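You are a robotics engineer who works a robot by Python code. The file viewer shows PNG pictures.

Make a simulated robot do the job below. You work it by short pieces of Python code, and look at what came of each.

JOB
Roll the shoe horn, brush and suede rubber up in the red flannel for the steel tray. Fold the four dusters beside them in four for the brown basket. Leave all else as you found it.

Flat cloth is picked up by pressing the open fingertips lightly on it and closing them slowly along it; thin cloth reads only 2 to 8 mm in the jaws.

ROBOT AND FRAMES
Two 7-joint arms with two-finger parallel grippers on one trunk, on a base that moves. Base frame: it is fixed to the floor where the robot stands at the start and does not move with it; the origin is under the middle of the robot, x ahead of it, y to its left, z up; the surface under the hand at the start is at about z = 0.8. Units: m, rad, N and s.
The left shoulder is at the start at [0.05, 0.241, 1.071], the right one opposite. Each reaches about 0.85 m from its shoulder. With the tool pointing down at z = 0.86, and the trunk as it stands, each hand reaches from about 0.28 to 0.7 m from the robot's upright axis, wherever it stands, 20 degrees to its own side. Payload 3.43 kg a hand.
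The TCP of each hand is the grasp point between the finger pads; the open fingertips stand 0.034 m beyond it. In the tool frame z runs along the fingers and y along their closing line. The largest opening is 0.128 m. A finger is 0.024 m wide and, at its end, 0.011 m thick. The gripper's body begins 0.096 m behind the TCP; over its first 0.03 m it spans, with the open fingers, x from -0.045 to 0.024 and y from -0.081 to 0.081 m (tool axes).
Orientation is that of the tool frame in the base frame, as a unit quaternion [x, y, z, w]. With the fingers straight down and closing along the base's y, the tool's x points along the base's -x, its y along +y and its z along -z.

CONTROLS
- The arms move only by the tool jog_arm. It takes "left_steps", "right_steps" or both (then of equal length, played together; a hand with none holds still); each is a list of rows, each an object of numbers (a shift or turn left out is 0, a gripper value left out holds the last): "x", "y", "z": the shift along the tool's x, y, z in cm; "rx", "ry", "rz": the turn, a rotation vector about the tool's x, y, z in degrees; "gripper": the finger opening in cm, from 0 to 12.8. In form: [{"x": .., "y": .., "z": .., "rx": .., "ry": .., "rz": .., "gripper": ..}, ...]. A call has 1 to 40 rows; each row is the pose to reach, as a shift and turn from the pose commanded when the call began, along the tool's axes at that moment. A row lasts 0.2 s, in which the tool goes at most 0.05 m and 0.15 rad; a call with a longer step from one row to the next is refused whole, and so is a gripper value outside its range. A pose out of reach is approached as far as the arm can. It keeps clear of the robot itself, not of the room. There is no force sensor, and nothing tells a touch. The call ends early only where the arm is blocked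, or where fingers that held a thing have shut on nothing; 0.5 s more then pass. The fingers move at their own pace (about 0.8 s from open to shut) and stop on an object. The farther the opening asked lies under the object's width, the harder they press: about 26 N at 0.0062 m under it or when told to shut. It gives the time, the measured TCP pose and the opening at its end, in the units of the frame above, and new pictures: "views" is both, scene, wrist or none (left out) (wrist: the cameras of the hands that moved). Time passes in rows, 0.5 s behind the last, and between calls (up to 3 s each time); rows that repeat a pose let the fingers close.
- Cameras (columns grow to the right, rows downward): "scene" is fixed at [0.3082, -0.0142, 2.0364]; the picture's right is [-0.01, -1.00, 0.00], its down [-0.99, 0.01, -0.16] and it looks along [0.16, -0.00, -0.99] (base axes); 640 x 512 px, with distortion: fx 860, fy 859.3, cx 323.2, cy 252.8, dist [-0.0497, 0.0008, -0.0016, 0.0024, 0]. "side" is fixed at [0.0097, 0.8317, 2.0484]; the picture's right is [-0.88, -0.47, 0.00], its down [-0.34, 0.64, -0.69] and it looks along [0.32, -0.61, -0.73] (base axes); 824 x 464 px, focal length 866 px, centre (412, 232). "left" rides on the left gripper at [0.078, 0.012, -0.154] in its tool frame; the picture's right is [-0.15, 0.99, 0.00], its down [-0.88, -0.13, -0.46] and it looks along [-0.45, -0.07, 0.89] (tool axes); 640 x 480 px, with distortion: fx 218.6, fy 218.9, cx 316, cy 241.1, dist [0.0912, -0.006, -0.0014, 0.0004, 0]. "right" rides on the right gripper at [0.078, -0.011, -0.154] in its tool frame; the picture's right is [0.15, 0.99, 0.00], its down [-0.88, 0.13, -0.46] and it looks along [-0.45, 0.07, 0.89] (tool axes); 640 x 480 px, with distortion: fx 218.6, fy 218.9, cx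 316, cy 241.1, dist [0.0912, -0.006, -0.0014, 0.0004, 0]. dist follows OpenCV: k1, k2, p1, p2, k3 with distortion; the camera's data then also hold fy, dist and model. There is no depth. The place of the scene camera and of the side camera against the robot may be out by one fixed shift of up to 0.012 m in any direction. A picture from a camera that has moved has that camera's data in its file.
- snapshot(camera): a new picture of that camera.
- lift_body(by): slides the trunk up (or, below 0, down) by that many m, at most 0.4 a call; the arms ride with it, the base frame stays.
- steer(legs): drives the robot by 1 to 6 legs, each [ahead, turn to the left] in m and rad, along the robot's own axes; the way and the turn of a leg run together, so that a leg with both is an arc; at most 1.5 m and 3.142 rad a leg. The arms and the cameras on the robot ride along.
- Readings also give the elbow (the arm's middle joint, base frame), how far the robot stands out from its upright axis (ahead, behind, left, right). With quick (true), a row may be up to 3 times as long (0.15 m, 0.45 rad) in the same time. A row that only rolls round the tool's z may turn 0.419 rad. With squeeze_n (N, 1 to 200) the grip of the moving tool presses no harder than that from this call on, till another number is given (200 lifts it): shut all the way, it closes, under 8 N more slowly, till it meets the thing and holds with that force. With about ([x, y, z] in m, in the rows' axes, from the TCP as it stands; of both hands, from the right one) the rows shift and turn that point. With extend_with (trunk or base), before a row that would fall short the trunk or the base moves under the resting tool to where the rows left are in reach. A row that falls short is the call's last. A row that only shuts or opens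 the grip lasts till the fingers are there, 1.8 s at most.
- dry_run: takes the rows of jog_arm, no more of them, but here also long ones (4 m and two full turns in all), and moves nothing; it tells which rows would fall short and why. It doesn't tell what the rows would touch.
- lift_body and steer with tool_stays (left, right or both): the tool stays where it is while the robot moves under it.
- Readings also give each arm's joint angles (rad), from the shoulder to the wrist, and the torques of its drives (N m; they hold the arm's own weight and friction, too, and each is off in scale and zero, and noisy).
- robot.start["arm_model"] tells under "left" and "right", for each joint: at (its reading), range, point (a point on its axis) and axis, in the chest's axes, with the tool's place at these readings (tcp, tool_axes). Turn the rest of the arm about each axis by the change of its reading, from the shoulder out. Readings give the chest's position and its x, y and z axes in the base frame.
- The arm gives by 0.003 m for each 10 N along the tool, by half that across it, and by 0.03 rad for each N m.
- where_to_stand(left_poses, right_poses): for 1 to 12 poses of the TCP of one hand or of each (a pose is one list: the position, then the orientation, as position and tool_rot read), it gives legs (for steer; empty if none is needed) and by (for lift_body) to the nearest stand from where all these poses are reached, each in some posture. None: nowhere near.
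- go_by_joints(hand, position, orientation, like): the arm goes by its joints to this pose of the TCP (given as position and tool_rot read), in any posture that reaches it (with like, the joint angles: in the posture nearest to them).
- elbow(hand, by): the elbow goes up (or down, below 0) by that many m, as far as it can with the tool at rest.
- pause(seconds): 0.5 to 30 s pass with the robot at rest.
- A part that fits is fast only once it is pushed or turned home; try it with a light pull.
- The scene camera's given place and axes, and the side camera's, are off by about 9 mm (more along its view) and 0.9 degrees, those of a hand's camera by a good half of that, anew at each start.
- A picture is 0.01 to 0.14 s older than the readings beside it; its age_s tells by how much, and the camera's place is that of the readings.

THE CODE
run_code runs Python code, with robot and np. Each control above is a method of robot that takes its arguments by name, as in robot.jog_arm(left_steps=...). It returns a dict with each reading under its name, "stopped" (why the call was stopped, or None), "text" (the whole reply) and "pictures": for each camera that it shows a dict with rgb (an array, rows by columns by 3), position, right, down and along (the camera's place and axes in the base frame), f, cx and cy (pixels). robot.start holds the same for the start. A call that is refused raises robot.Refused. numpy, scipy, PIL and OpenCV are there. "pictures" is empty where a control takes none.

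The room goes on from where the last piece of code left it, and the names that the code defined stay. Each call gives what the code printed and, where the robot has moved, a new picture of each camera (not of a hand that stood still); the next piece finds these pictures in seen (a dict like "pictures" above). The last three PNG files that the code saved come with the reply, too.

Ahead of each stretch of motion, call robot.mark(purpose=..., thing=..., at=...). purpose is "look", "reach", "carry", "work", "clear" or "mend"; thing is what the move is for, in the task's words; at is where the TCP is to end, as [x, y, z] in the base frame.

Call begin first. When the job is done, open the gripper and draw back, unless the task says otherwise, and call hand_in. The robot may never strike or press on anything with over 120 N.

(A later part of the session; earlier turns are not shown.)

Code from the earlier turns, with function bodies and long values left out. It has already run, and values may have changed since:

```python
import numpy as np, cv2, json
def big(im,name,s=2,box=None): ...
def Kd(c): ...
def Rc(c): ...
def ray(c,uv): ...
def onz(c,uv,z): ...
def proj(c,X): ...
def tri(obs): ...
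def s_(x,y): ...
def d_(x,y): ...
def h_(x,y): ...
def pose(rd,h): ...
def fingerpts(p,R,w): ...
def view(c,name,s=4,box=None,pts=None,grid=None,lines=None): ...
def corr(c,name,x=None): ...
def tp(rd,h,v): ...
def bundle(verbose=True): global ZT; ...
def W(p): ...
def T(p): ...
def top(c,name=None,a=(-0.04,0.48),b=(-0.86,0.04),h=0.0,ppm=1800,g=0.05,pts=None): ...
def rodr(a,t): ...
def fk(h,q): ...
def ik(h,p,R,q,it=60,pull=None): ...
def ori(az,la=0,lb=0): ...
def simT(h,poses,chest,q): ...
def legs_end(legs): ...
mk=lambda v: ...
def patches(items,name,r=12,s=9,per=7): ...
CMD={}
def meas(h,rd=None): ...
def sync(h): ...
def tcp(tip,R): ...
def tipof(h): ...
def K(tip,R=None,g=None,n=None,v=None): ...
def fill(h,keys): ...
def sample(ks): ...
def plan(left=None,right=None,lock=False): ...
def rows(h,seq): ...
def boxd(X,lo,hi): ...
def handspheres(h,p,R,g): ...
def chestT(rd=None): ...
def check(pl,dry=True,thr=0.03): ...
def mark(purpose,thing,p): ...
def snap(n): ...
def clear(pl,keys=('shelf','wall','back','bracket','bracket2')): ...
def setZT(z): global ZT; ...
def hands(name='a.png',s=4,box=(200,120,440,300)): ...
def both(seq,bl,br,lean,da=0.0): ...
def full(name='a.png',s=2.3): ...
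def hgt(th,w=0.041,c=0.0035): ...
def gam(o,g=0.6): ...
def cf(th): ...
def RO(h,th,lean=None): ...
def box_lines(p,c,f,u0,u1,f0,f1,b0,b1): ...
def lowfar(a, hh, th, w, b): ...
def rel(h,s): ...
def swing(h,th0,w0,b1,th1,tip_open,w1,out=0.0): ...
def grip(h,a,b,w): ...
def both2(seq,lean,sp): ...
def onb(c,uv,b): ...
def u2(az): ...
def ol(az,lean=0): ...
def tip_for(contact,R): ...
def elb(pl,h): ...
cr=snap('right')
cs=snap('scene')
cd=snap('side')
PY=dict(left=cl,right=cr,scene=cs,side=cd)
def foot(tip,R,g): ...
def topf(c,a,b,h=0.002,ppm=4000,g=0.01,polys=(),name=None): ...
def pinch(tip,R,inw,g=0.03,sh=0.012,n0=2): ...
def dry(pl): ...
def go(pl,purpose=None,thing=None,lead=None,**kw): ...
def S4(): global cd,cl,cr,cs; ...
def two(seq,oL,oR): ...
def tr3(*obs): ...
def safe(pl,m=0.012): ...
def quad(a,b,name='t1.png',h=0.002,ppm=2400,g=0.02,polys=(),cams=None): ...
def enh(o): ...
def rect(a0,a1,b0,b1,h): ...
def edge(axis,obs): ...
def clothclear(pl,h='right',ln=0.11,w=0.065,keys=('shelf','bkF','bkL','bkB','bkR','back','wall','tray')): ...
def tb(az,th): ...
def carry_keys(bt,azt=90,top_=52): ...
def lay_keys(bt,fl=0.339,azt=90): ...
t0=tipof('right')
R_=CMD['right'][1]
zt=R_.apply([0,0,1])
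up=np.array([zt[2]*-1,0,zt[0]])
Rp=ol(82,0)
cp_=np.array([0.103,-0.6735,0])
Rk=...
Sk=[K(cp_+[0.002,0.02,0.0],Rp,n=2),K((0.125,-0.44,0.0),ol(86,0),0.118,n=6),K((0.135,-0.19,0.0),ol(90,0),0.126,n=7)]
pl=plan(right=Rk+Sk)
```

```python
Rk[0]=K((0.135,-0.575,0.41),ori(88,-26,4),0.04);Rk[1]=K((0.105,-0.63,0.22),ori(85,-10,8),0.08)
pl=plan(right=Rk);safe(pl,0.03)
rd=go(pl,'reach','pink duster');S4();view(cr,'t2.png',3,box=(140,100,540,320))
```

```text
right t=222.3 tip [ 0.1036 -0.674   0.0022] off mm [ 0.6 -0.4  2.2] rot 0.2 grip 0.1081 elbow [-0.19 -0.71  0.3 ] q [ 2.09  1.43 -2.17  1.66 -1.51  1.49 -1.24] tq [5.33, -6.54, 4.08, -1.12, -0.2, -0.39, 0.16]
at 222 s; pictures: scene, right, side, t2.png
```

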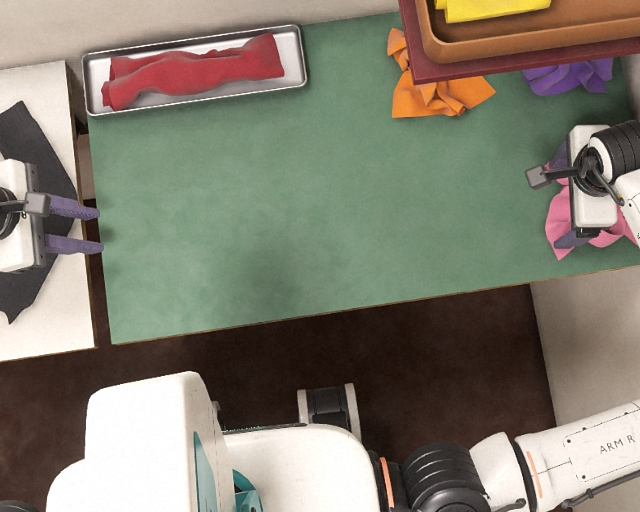

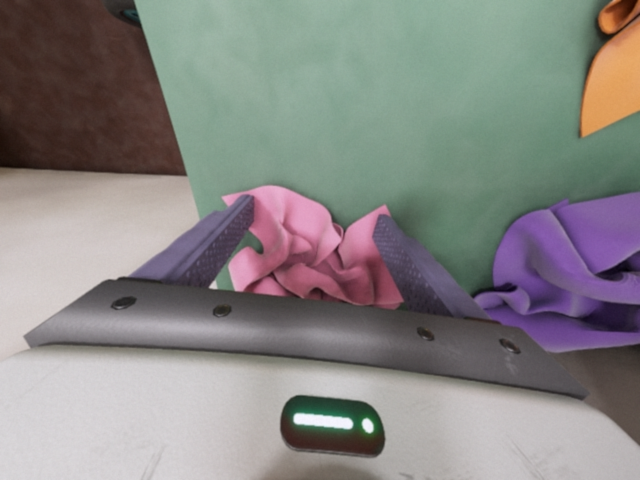

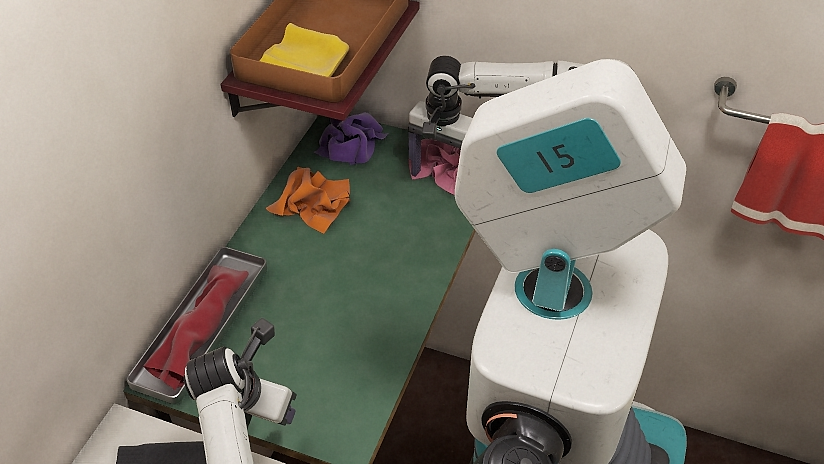

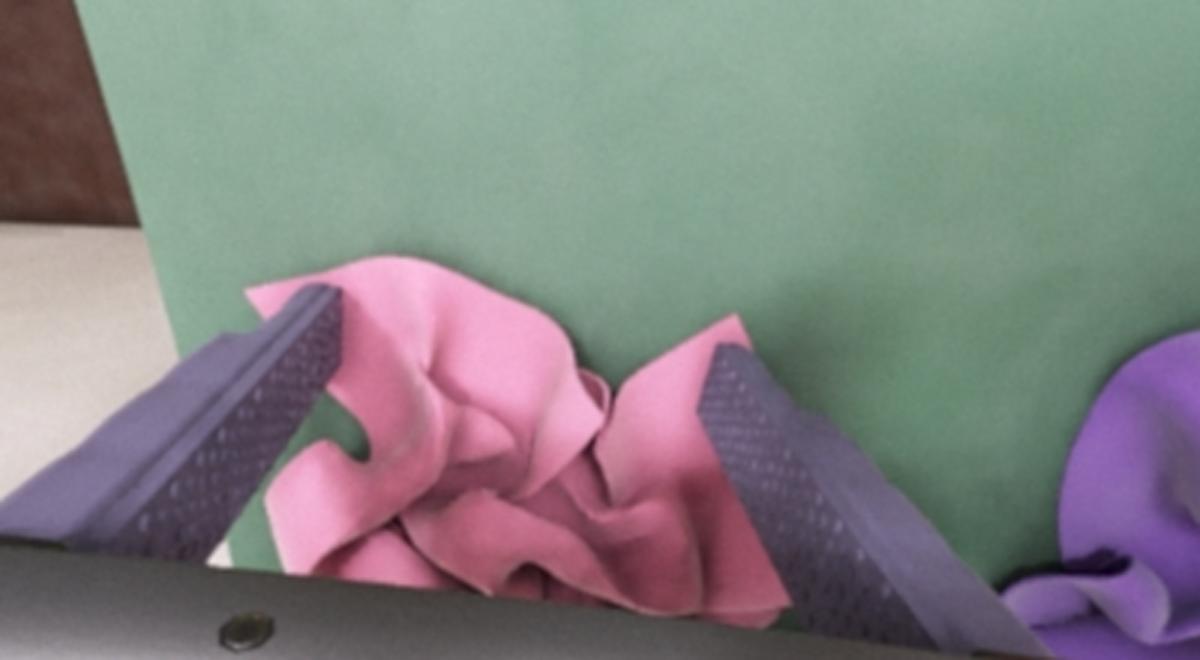

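```python
PP=dict(right=cr,side=cd,scene=cs)
pl=plan(right=Sk);safe(pl)
rd=go(pl,'carry','pink duster');S4();quad((0.0,0.26),(-0.50,-0.14),ppm=2300)
```

```text
right t=225.8 tip [ 0.1358 -0.1901  0.0024] off mm [0.8 0.1 2.4] rot 0.4 grip 0.1242 elbow [ 0.05 -0.47  0.35] q [ 1.85  0.23 -1.91  1.67 -1.32  1.28 -0.23] tq [10.55, -1.08, 4.43, -1.68, -0.01, -0.2, 0.13]
at 226 s; pictures: scene, right, side, t1.png
```

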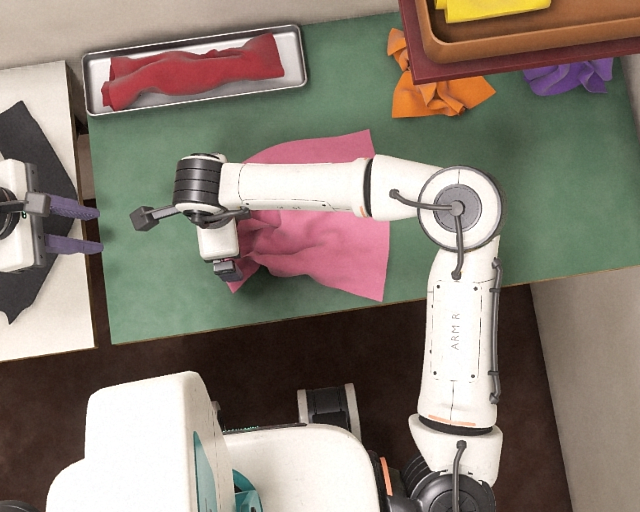

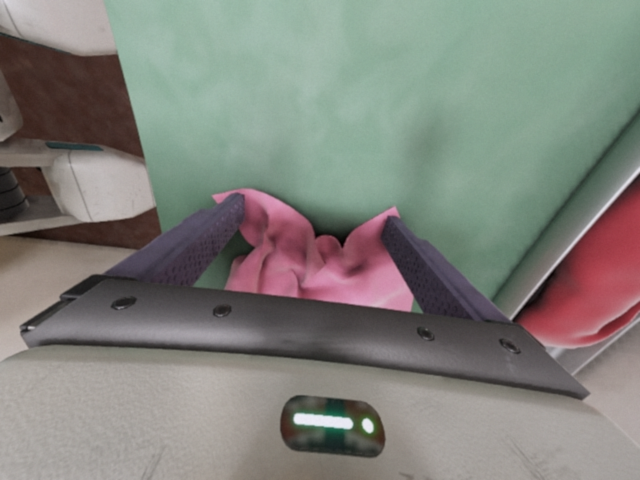

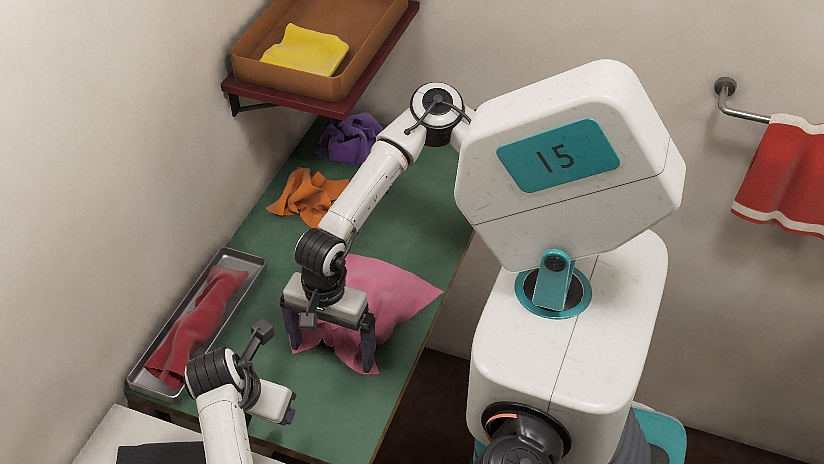

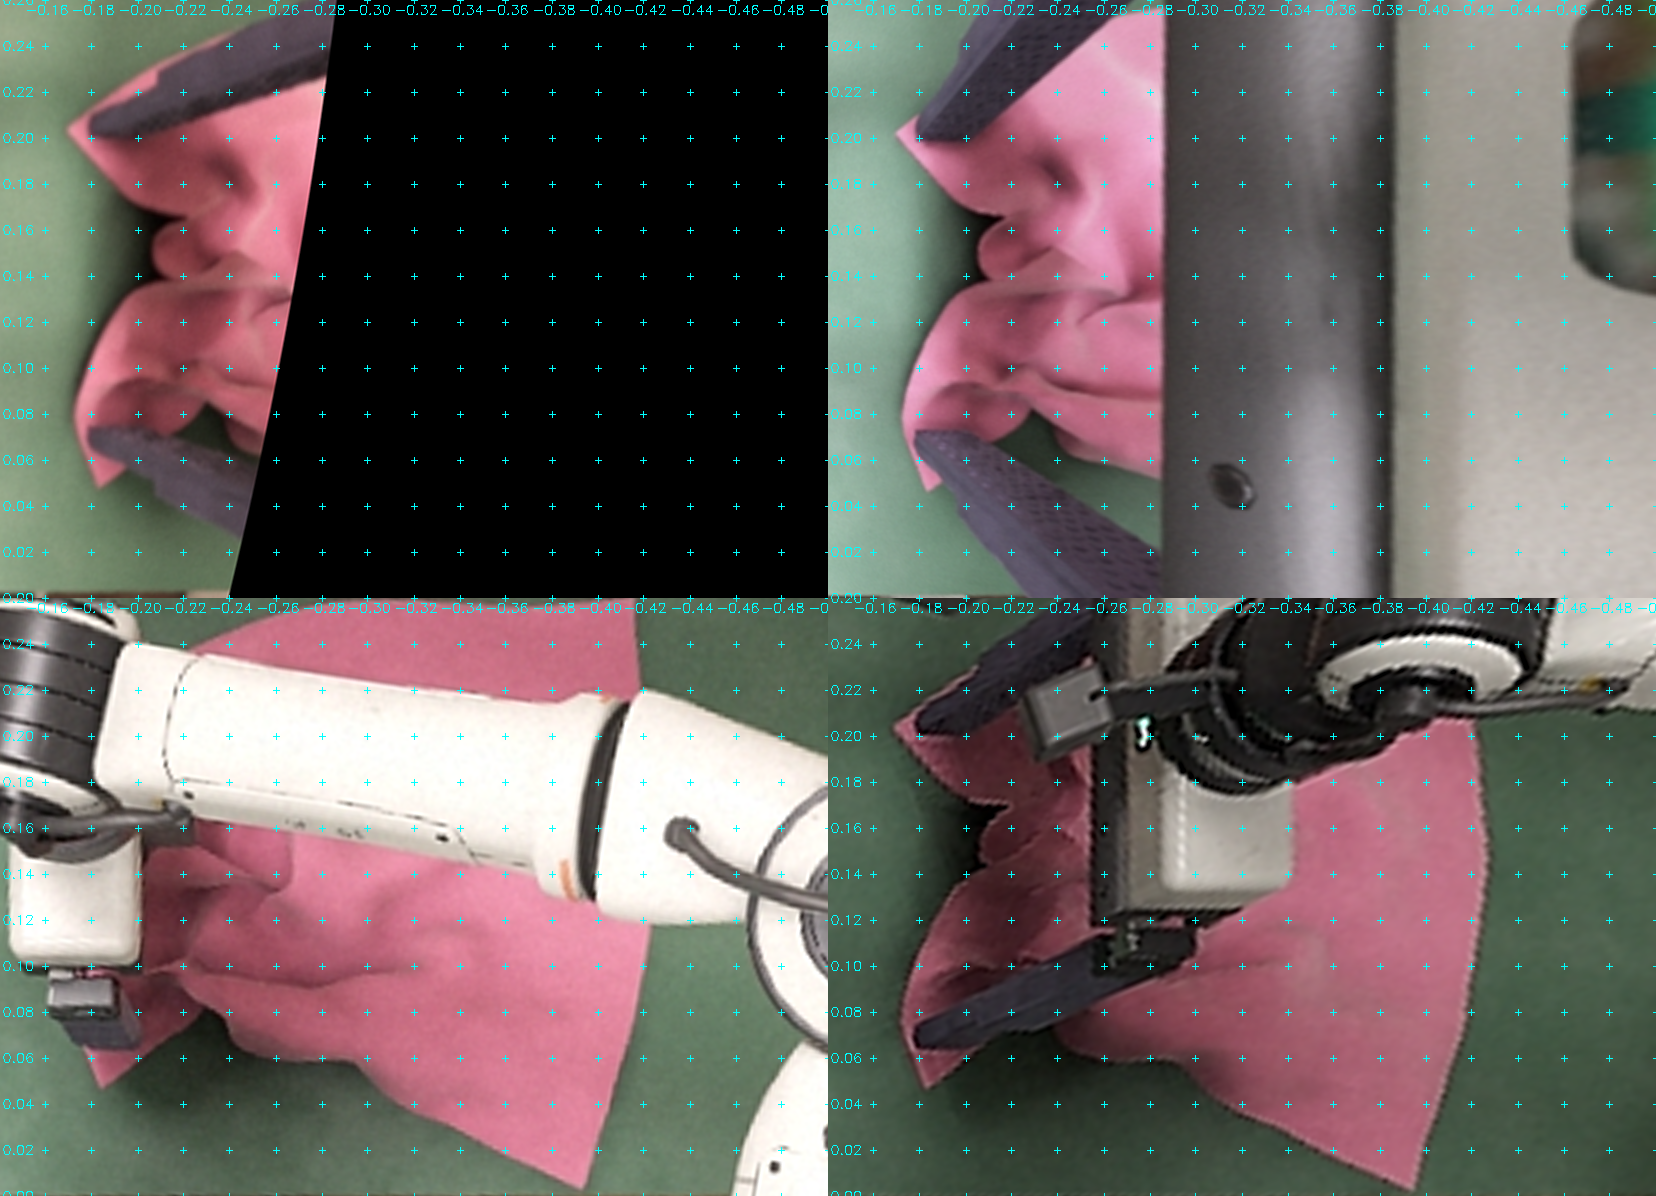

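```python
t0=tipof('right');tl=tipof('left')
Rk=[K(t0+[0,0,0.03],None,0.124,n=2),K((0.09,-0.28,0.06),ol(97,4),0.075,n=3),K((0.033,-0.378,0.03),ol(103,7),0.034,n=4)]
Lk=[K(tl,n=2),K((0.125,-0.07,0.075),ol(-92,20),n=3),K((0.075,-0.185,0.045),ol(-95,10),0.034,n=4)]
pl=plan(left=Lk,right=Rk,lock=True);check(pl,dry=False);safe(pl)
rd=go(pl,'reach','pink duster');S4();quad((-0.02,0.16),(-0.44,-0.14),ppm=2900,g=0.01)
```

```text
left 9 rows; ikerr 0.000 lim 0.54 (4, 6) q [ 1.91  0.33 -1.81  1.92 -1.28  1.18 -0.13] near: {}
right 9 rows; ikerr 0.000 lim 0.22 (4, 8) q [ 1.97  1.08 -1.94  2.3  -1.36  1.35 -0.66] near: {}
hands apart 0.057 at row 8
left t=228.5 tip [ 0.0735 -0.1854  0.0451] off mm [-1.5 -0.5  0.1] rot 0.5 grip 0.0334 elbow [0.05 0.15 0.37] q [ 1.9   0.33 -1.8   1.92 -1.29  1.19 -0.12] tq [11.33, 1.16, 6.47, -2.18, 0.09, -0.25, -0.14]
right t=228.5 tip [ 0.0331 -0.3785  0.0304] off mm [ 0.  -0.5  0.4] rot 0.2 grip 0.0743 elbow [-0.1  -0.67  0.33] q [ 1.95  1.09 -1.91  2.3  -1.36  1.36 -0.66] tq [7.78, -3.43, 4.39, -2.03, 0.02, -0.13, 0.09]
at 229 s; pictures: scene, right, left, side, t1.png
```

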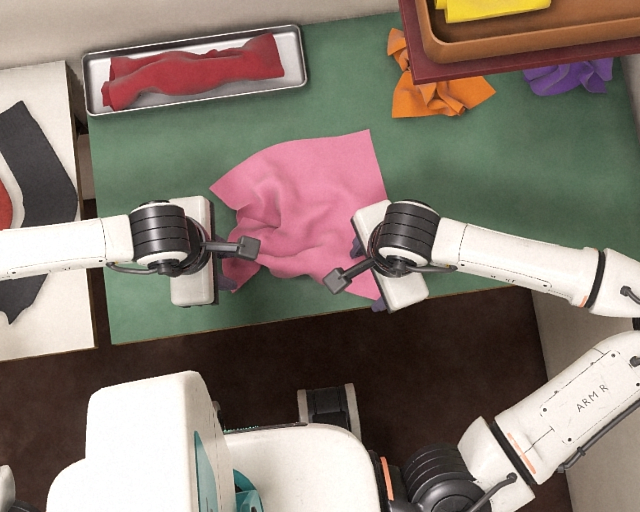

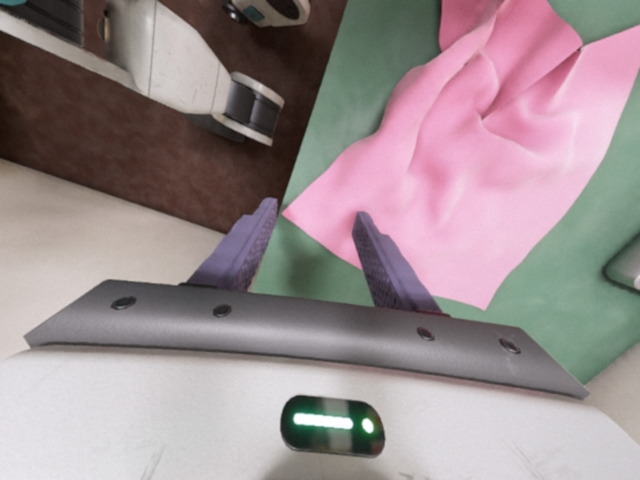

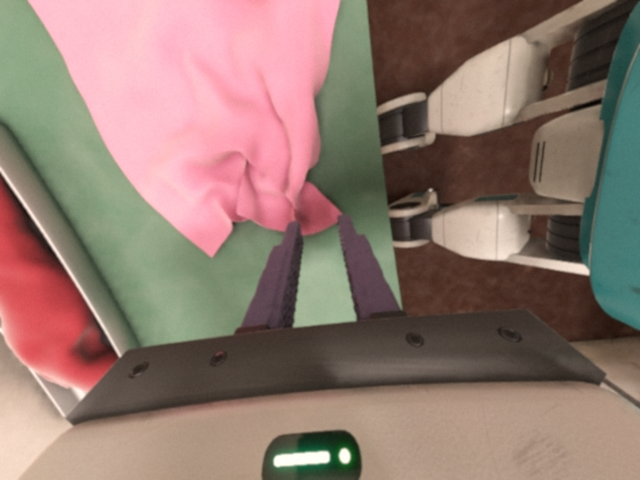

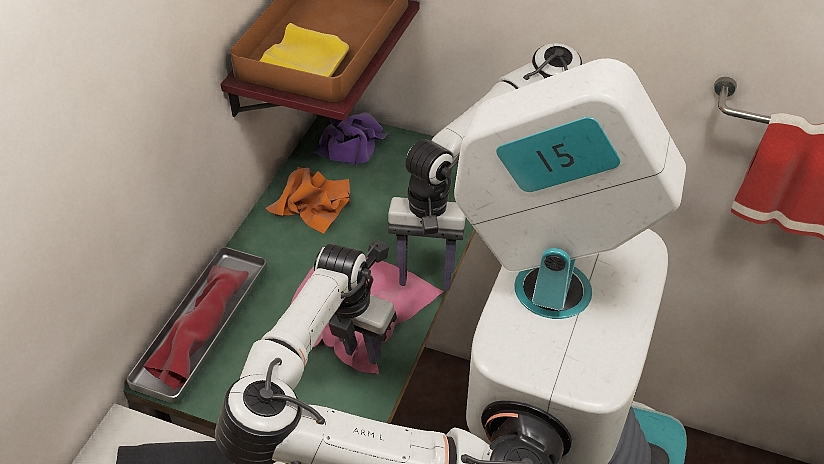

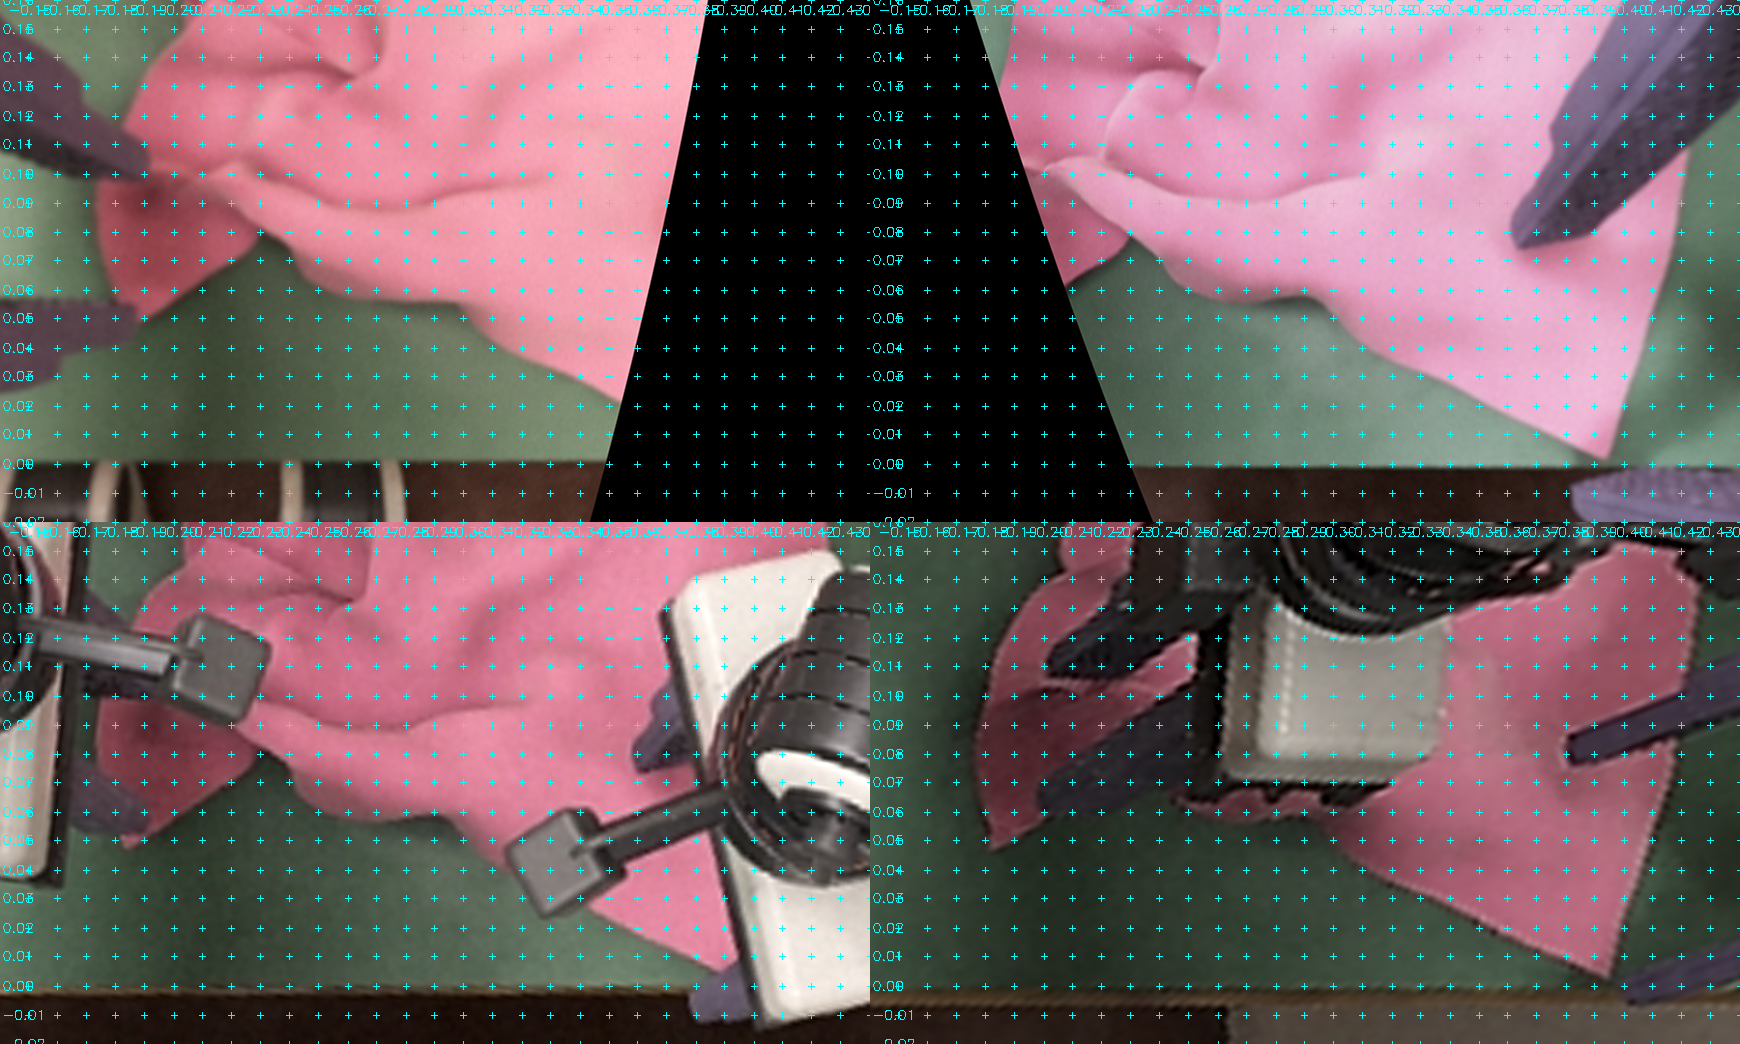

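```python
RL_=ol(-85,3);RR_=ol(95,3)
tL=np.array([0.0750,-0.1860,-0.0005]);tR=np.array([0.0305,-0.3865,-0.0005])
Lk=pinch(tL,RL_,5,0.030,sh=0.008,n0=2);Rk=pinch(tR,RR_,5,0.033,sh=0.008,n0=2)
pl=plan(left=Lk,right=Rk,lock=True);check(pl,dry=False)
view(snap('right'),'t2.png',2)
```

```text
left 11 rows; ikerr 0.000 lim 0.60 (2, 3) q [ 1.87  0.2  -1.9   1.83 -1.35  1.19  0.08] near: {}
right 11 rows; ikerr 0.000 lim 0.18 (4, 2) q [ 1.9   1.04 -1.97  2.3  -1.5   1.33 -0.46] near: {}
hands apart 0.031 at row 6
at 230 s; pictures: t2.png
```

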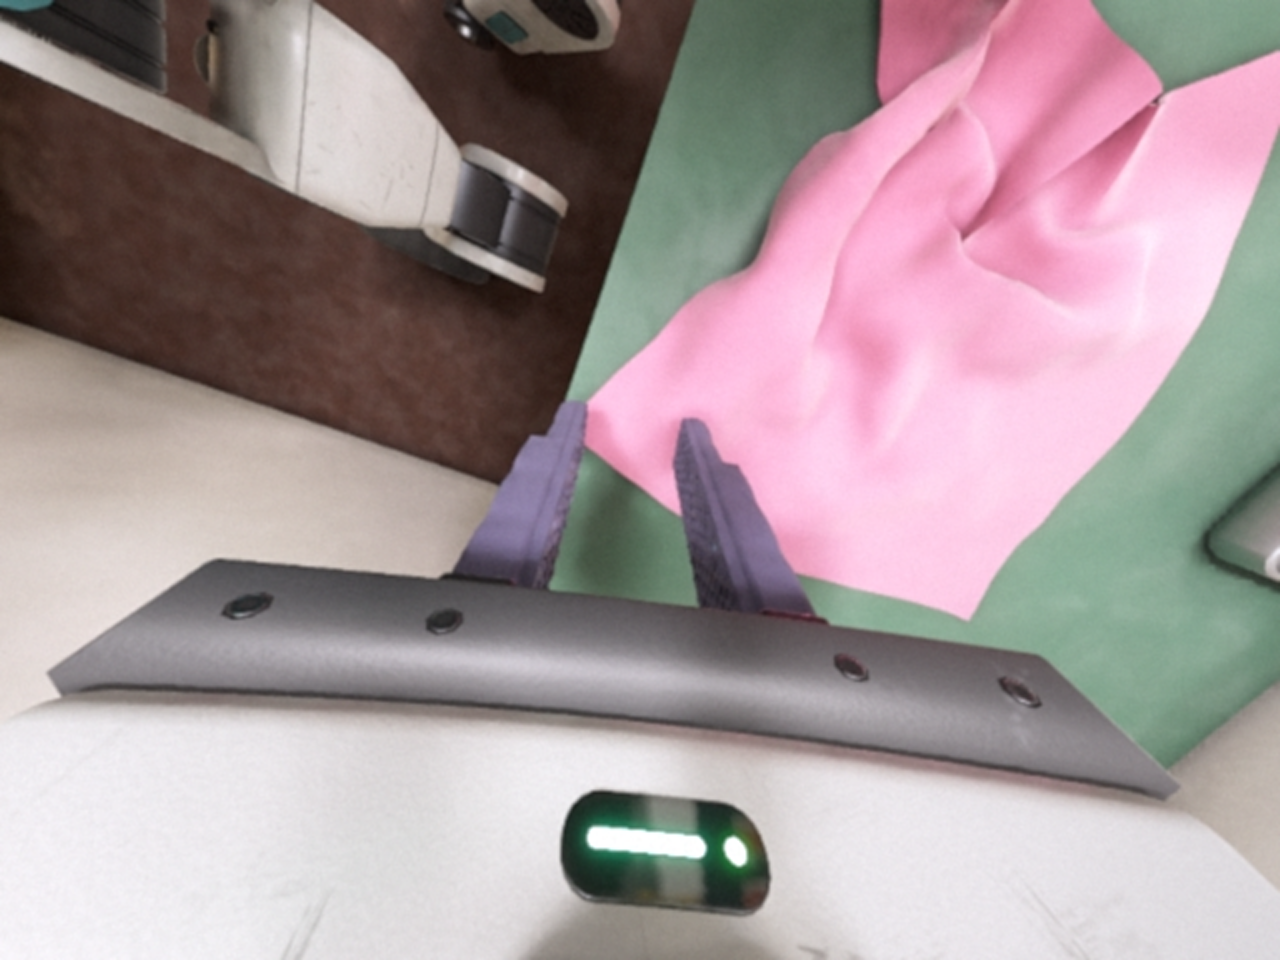

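```python
rd=go(pl,'reach','pink duster',squeeze_n=20);hands('t2.png')
```

```text
left t=233.6 tip [ 0.0804 -0.1859  0.002 ] off mm [-2.4 -0.6  2.5] rot 0.5 grip 0.0016 elbow [0.06 0.11 0.36] q [ 1.88  0.2  -1.9   1.83 -1.33  1.19  0.09] tq [10.29, 0.49, 4.3, -2.48, -0.31, -0.21, -0.07]
right t=233.6 tip [ 0.0382 -0.3857  0.0026] off mm [-0.3  0.   3. ] rot 0.3 grip 0.0025 elbow [-0.09 -0.67  0.33] q [ 1.92  1.04 -1.99  2.3  -1.48  1.33 -0.47] tq [6.78, -3.07, 2.94, -1.79, -0.49, -0.11, 0.11]
at 234 s; pictures: scene, right, left, side, t2.png
```

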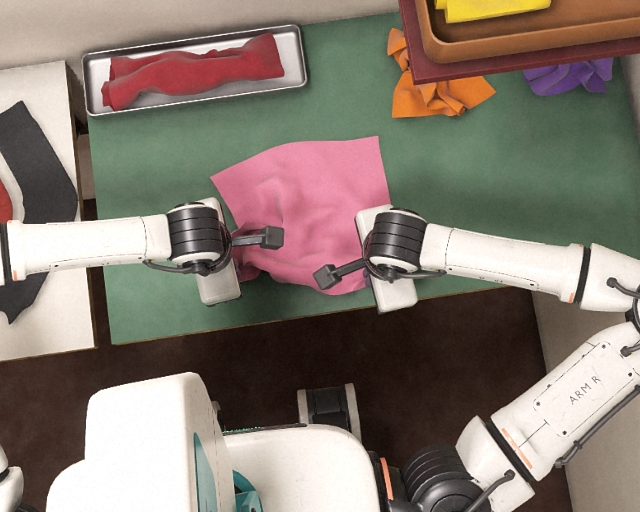

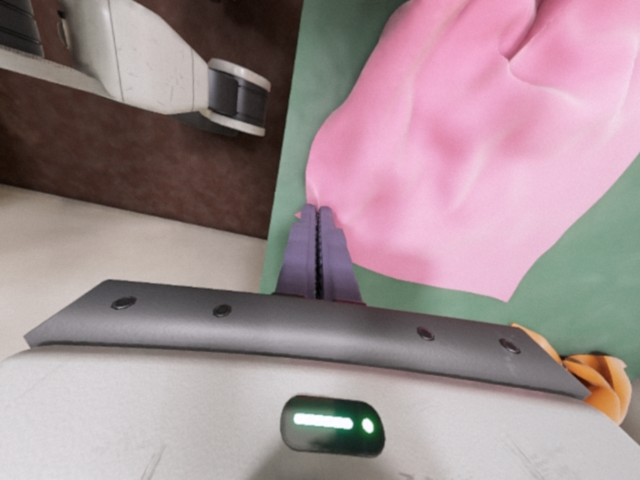

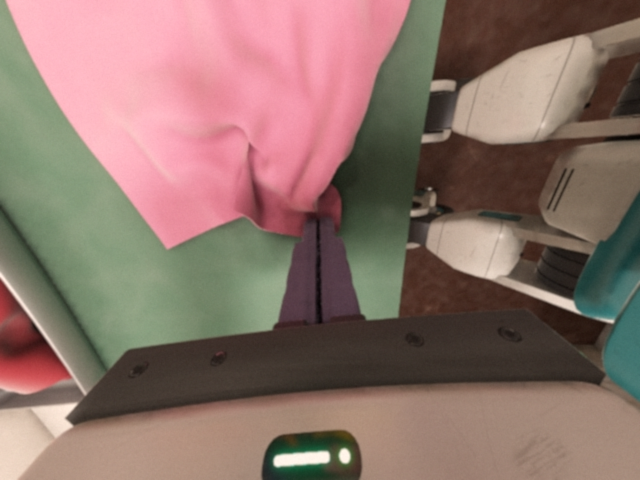

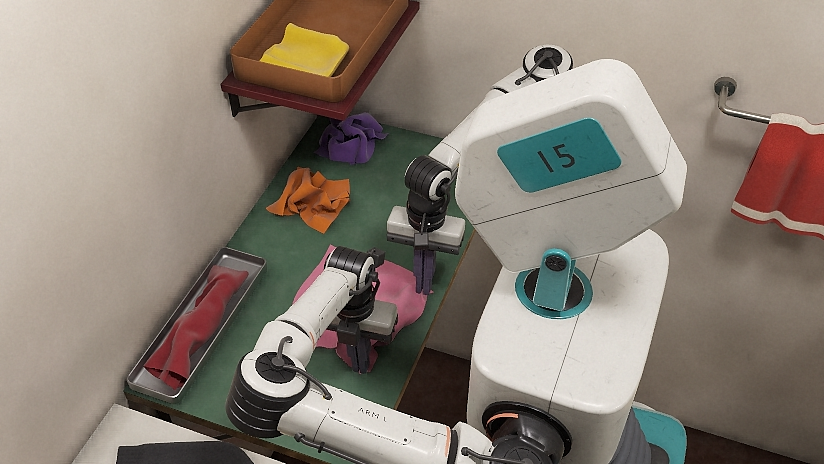

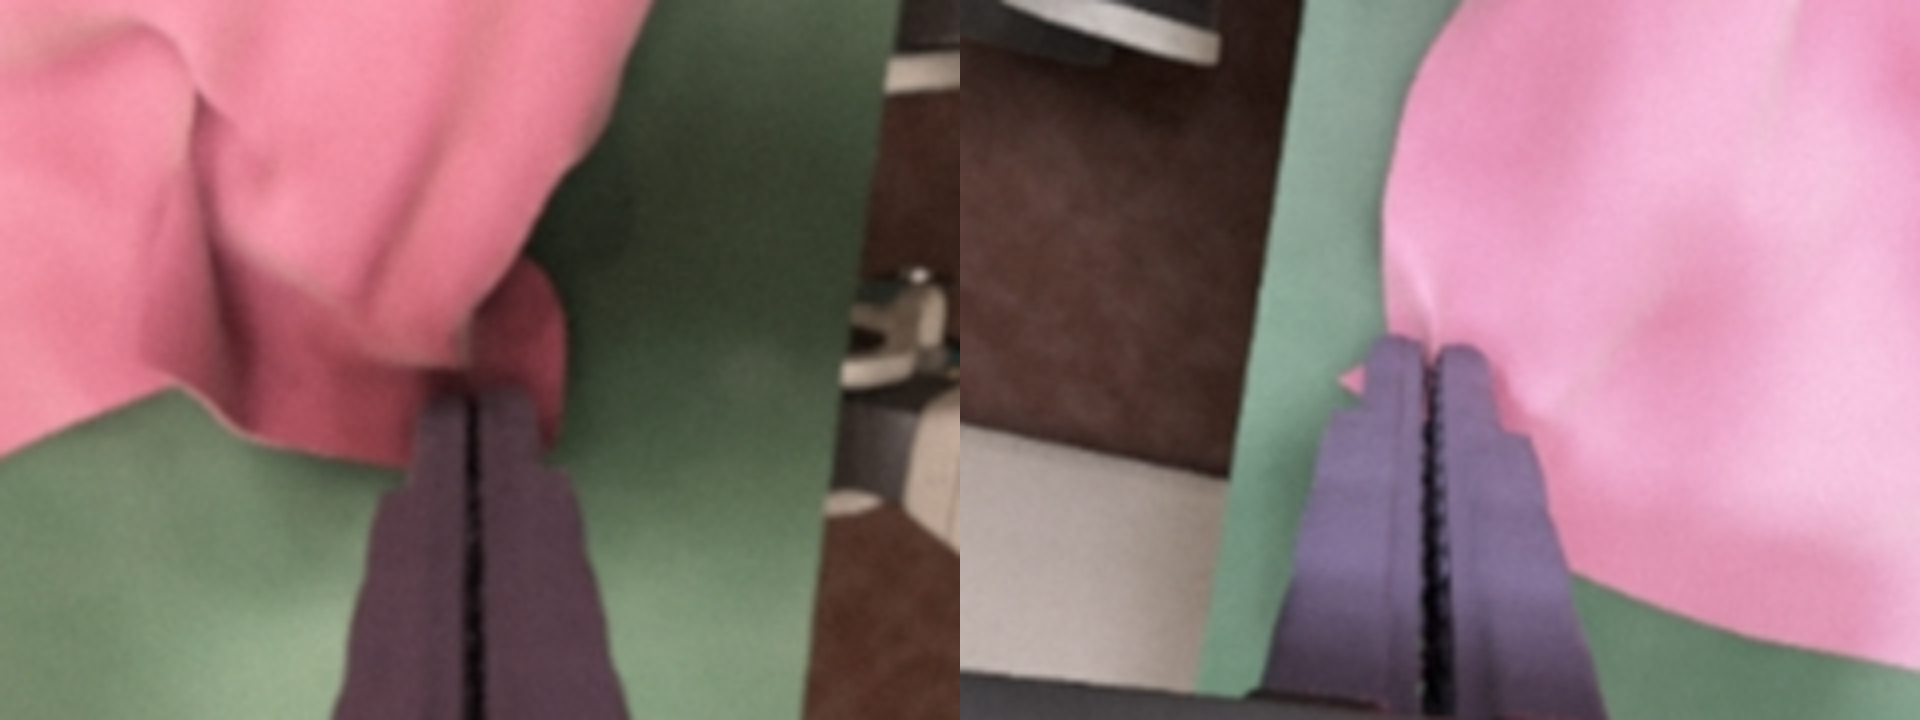

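```python
seq=[(0.058,-0.27,0.205,0.05,2),(0.056,-0.205,0.214,0.17,4),(0.055,-0.175,0.218,0.26,3)]
oL=[ori(-88,0,7),ori(-93,-5,16),ori(-95,-8,20)];oR=[ori(98,0,-7),ori(105,-5,-16),ori(108,-8,-20)]
Lk,Rk=two(seq,oL,oR);Lk[0]['tip'][0]+=0.014;Rk[0]['tip'][0]-=0.014
pl=plan(left=Lk,right=Rk,lock=True);safe(pl)
rd=go(pl,'work','pink duster');S4();view(cd,'t1.png',4,box=(250,170,470,440))
```

```text
left t=235.9 tip [ 0.054  -0.066   0.2605] off mm [-0.9 -0.   0.6] rot 0.7 grip 0.0016 elbow [-0.07  0.3   0.41] q [ 2.26  0.87 -1.51  2.05 -0.92  1.49 -0.36] tq [7.97, -1.39, 4.89, -4.46, -0.12, -0.23, -0.13]
right t=235.9 tip [ 0.0552 -0.2847  0.2612] off mm [ 0.3 -0.8  1.2] rot 0.3 grip 0.0025 elbow [-0.09 -0.64  0.41] q [ 2.29  0.9  -1.56  2.03 -0.9   1.49 -0.7 ] tq [7.75, -3.63, 4.01, -4.29, -0.38, -0.22, 0.12]
at 236 s; pictures: scene, right, left, side, t1.png
```

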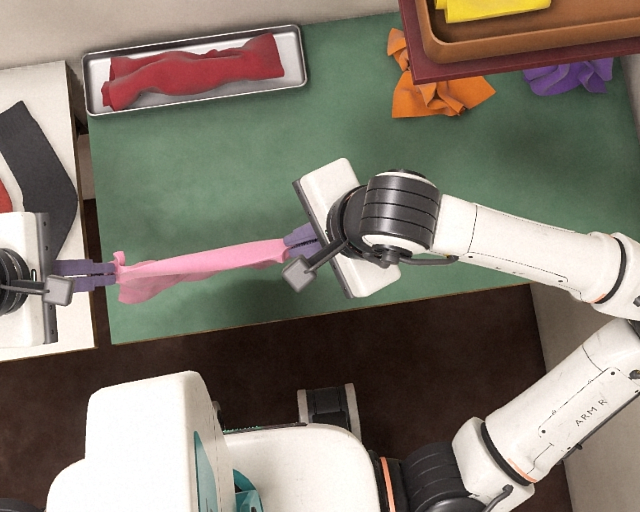

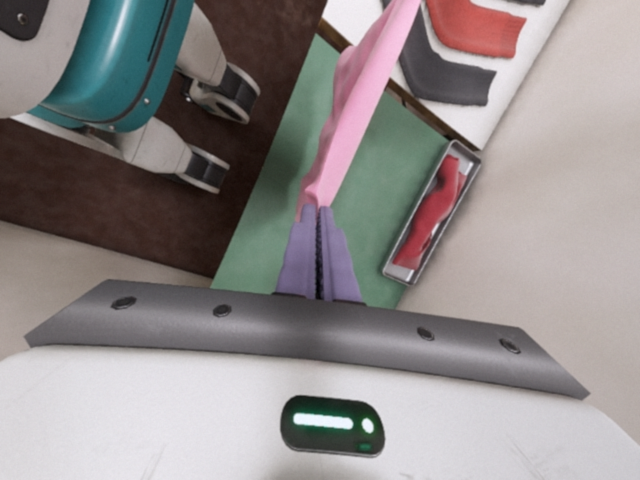

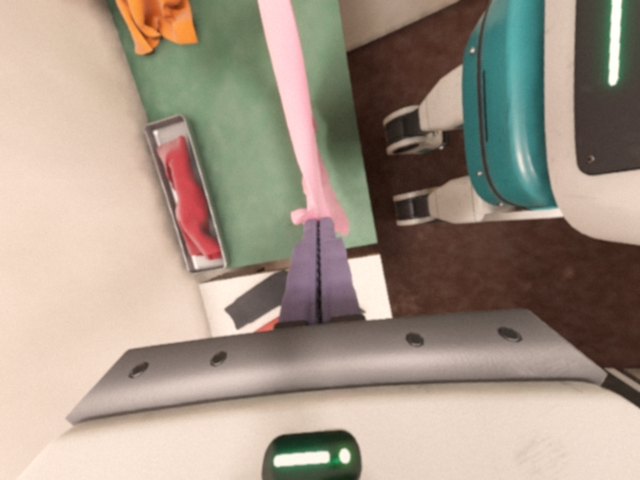

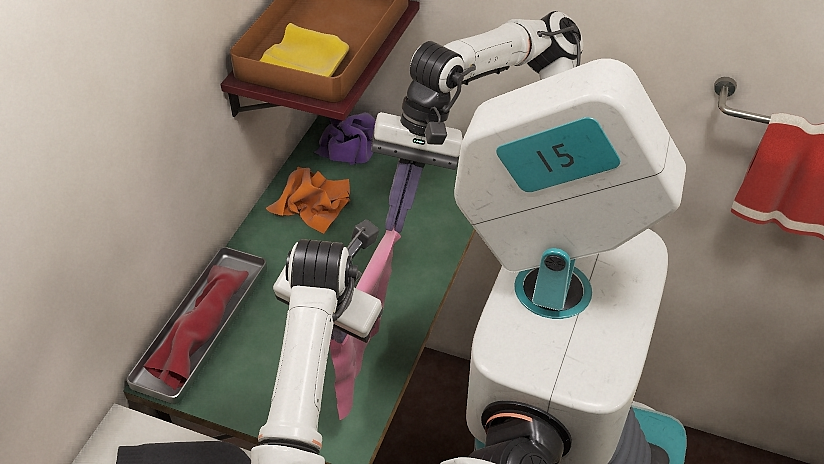

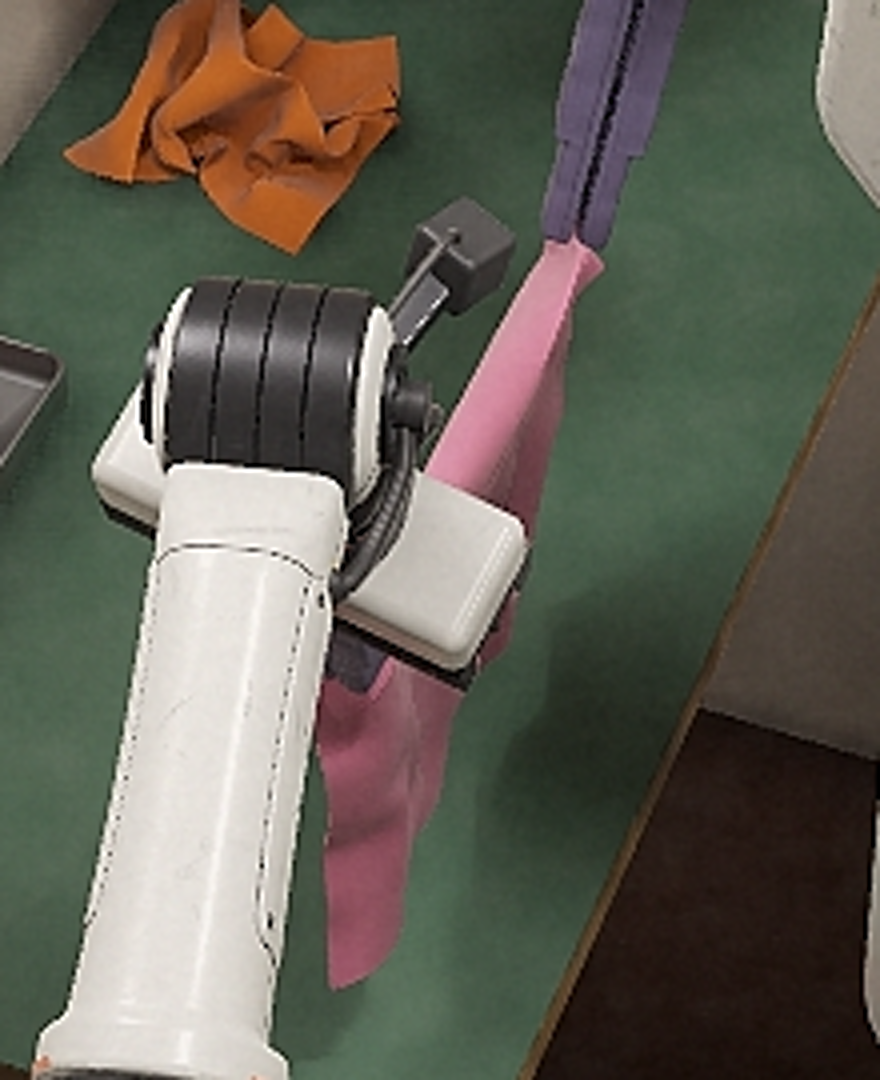

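```python
def lay_plan(s,bc=-0.162,azL=-95,azR=108,aend=0.29,h0=0.235):
    seq=[(0.055,bc-0.006,s,h0,1),(0.095,bc-0.002,s,h0-0.05,2),(0.19,bc,s,0.11,4),(aend,bc,s,0.075,4)]
    oL=[ori(azL,-8,20),ori(azL,-8,18),ori(azL,-12,16),ori(azL,-18,14)];oR=[ori(azR,-8,-19),ori(azR,-8,-17),ori(azR,-12,-13),ori(azR,-20,-10)]
    Lk,Rk=two(seq,oL,oR);return plan(left=Lk,right=Rk,lock=True)
pl=lay_plan(0.22);safe(pl)
rd=go(pl,'work','pink duster');S4();quad((0.06,0.34),(-0.33,0.0))
```

```text
left t=241.8 tip [ 0.2873 -0.0513  0.0743] off mm [-2.5  0.8 -0.7] rot 0.6 grip 0.0016 elbow [0.02 0.25 0.34] q [ 1.83  0.66 -1.78  1.62 -1.48  1.13 -0.71] tq [13.79, 0.38, 6.63, -2.3, -0.3, -0.3, -0.01]
right t=241.8 tip [ 0.2905 -0.2721  0.075 ] off mm [ 0.6 -0.   0. ] rot 0.3 grip 0.0025 elbow [ 0.02 -0.55  0.36] q [ 1.89  0.54 -1.86  1.58 -1.5   1.12 -0.89] tq [13.3, -1.05, 4.87, -2.72, -0.62, -0.14, 0.17]
at 242 s; pictures: scene, right, left, side, t1.png
```

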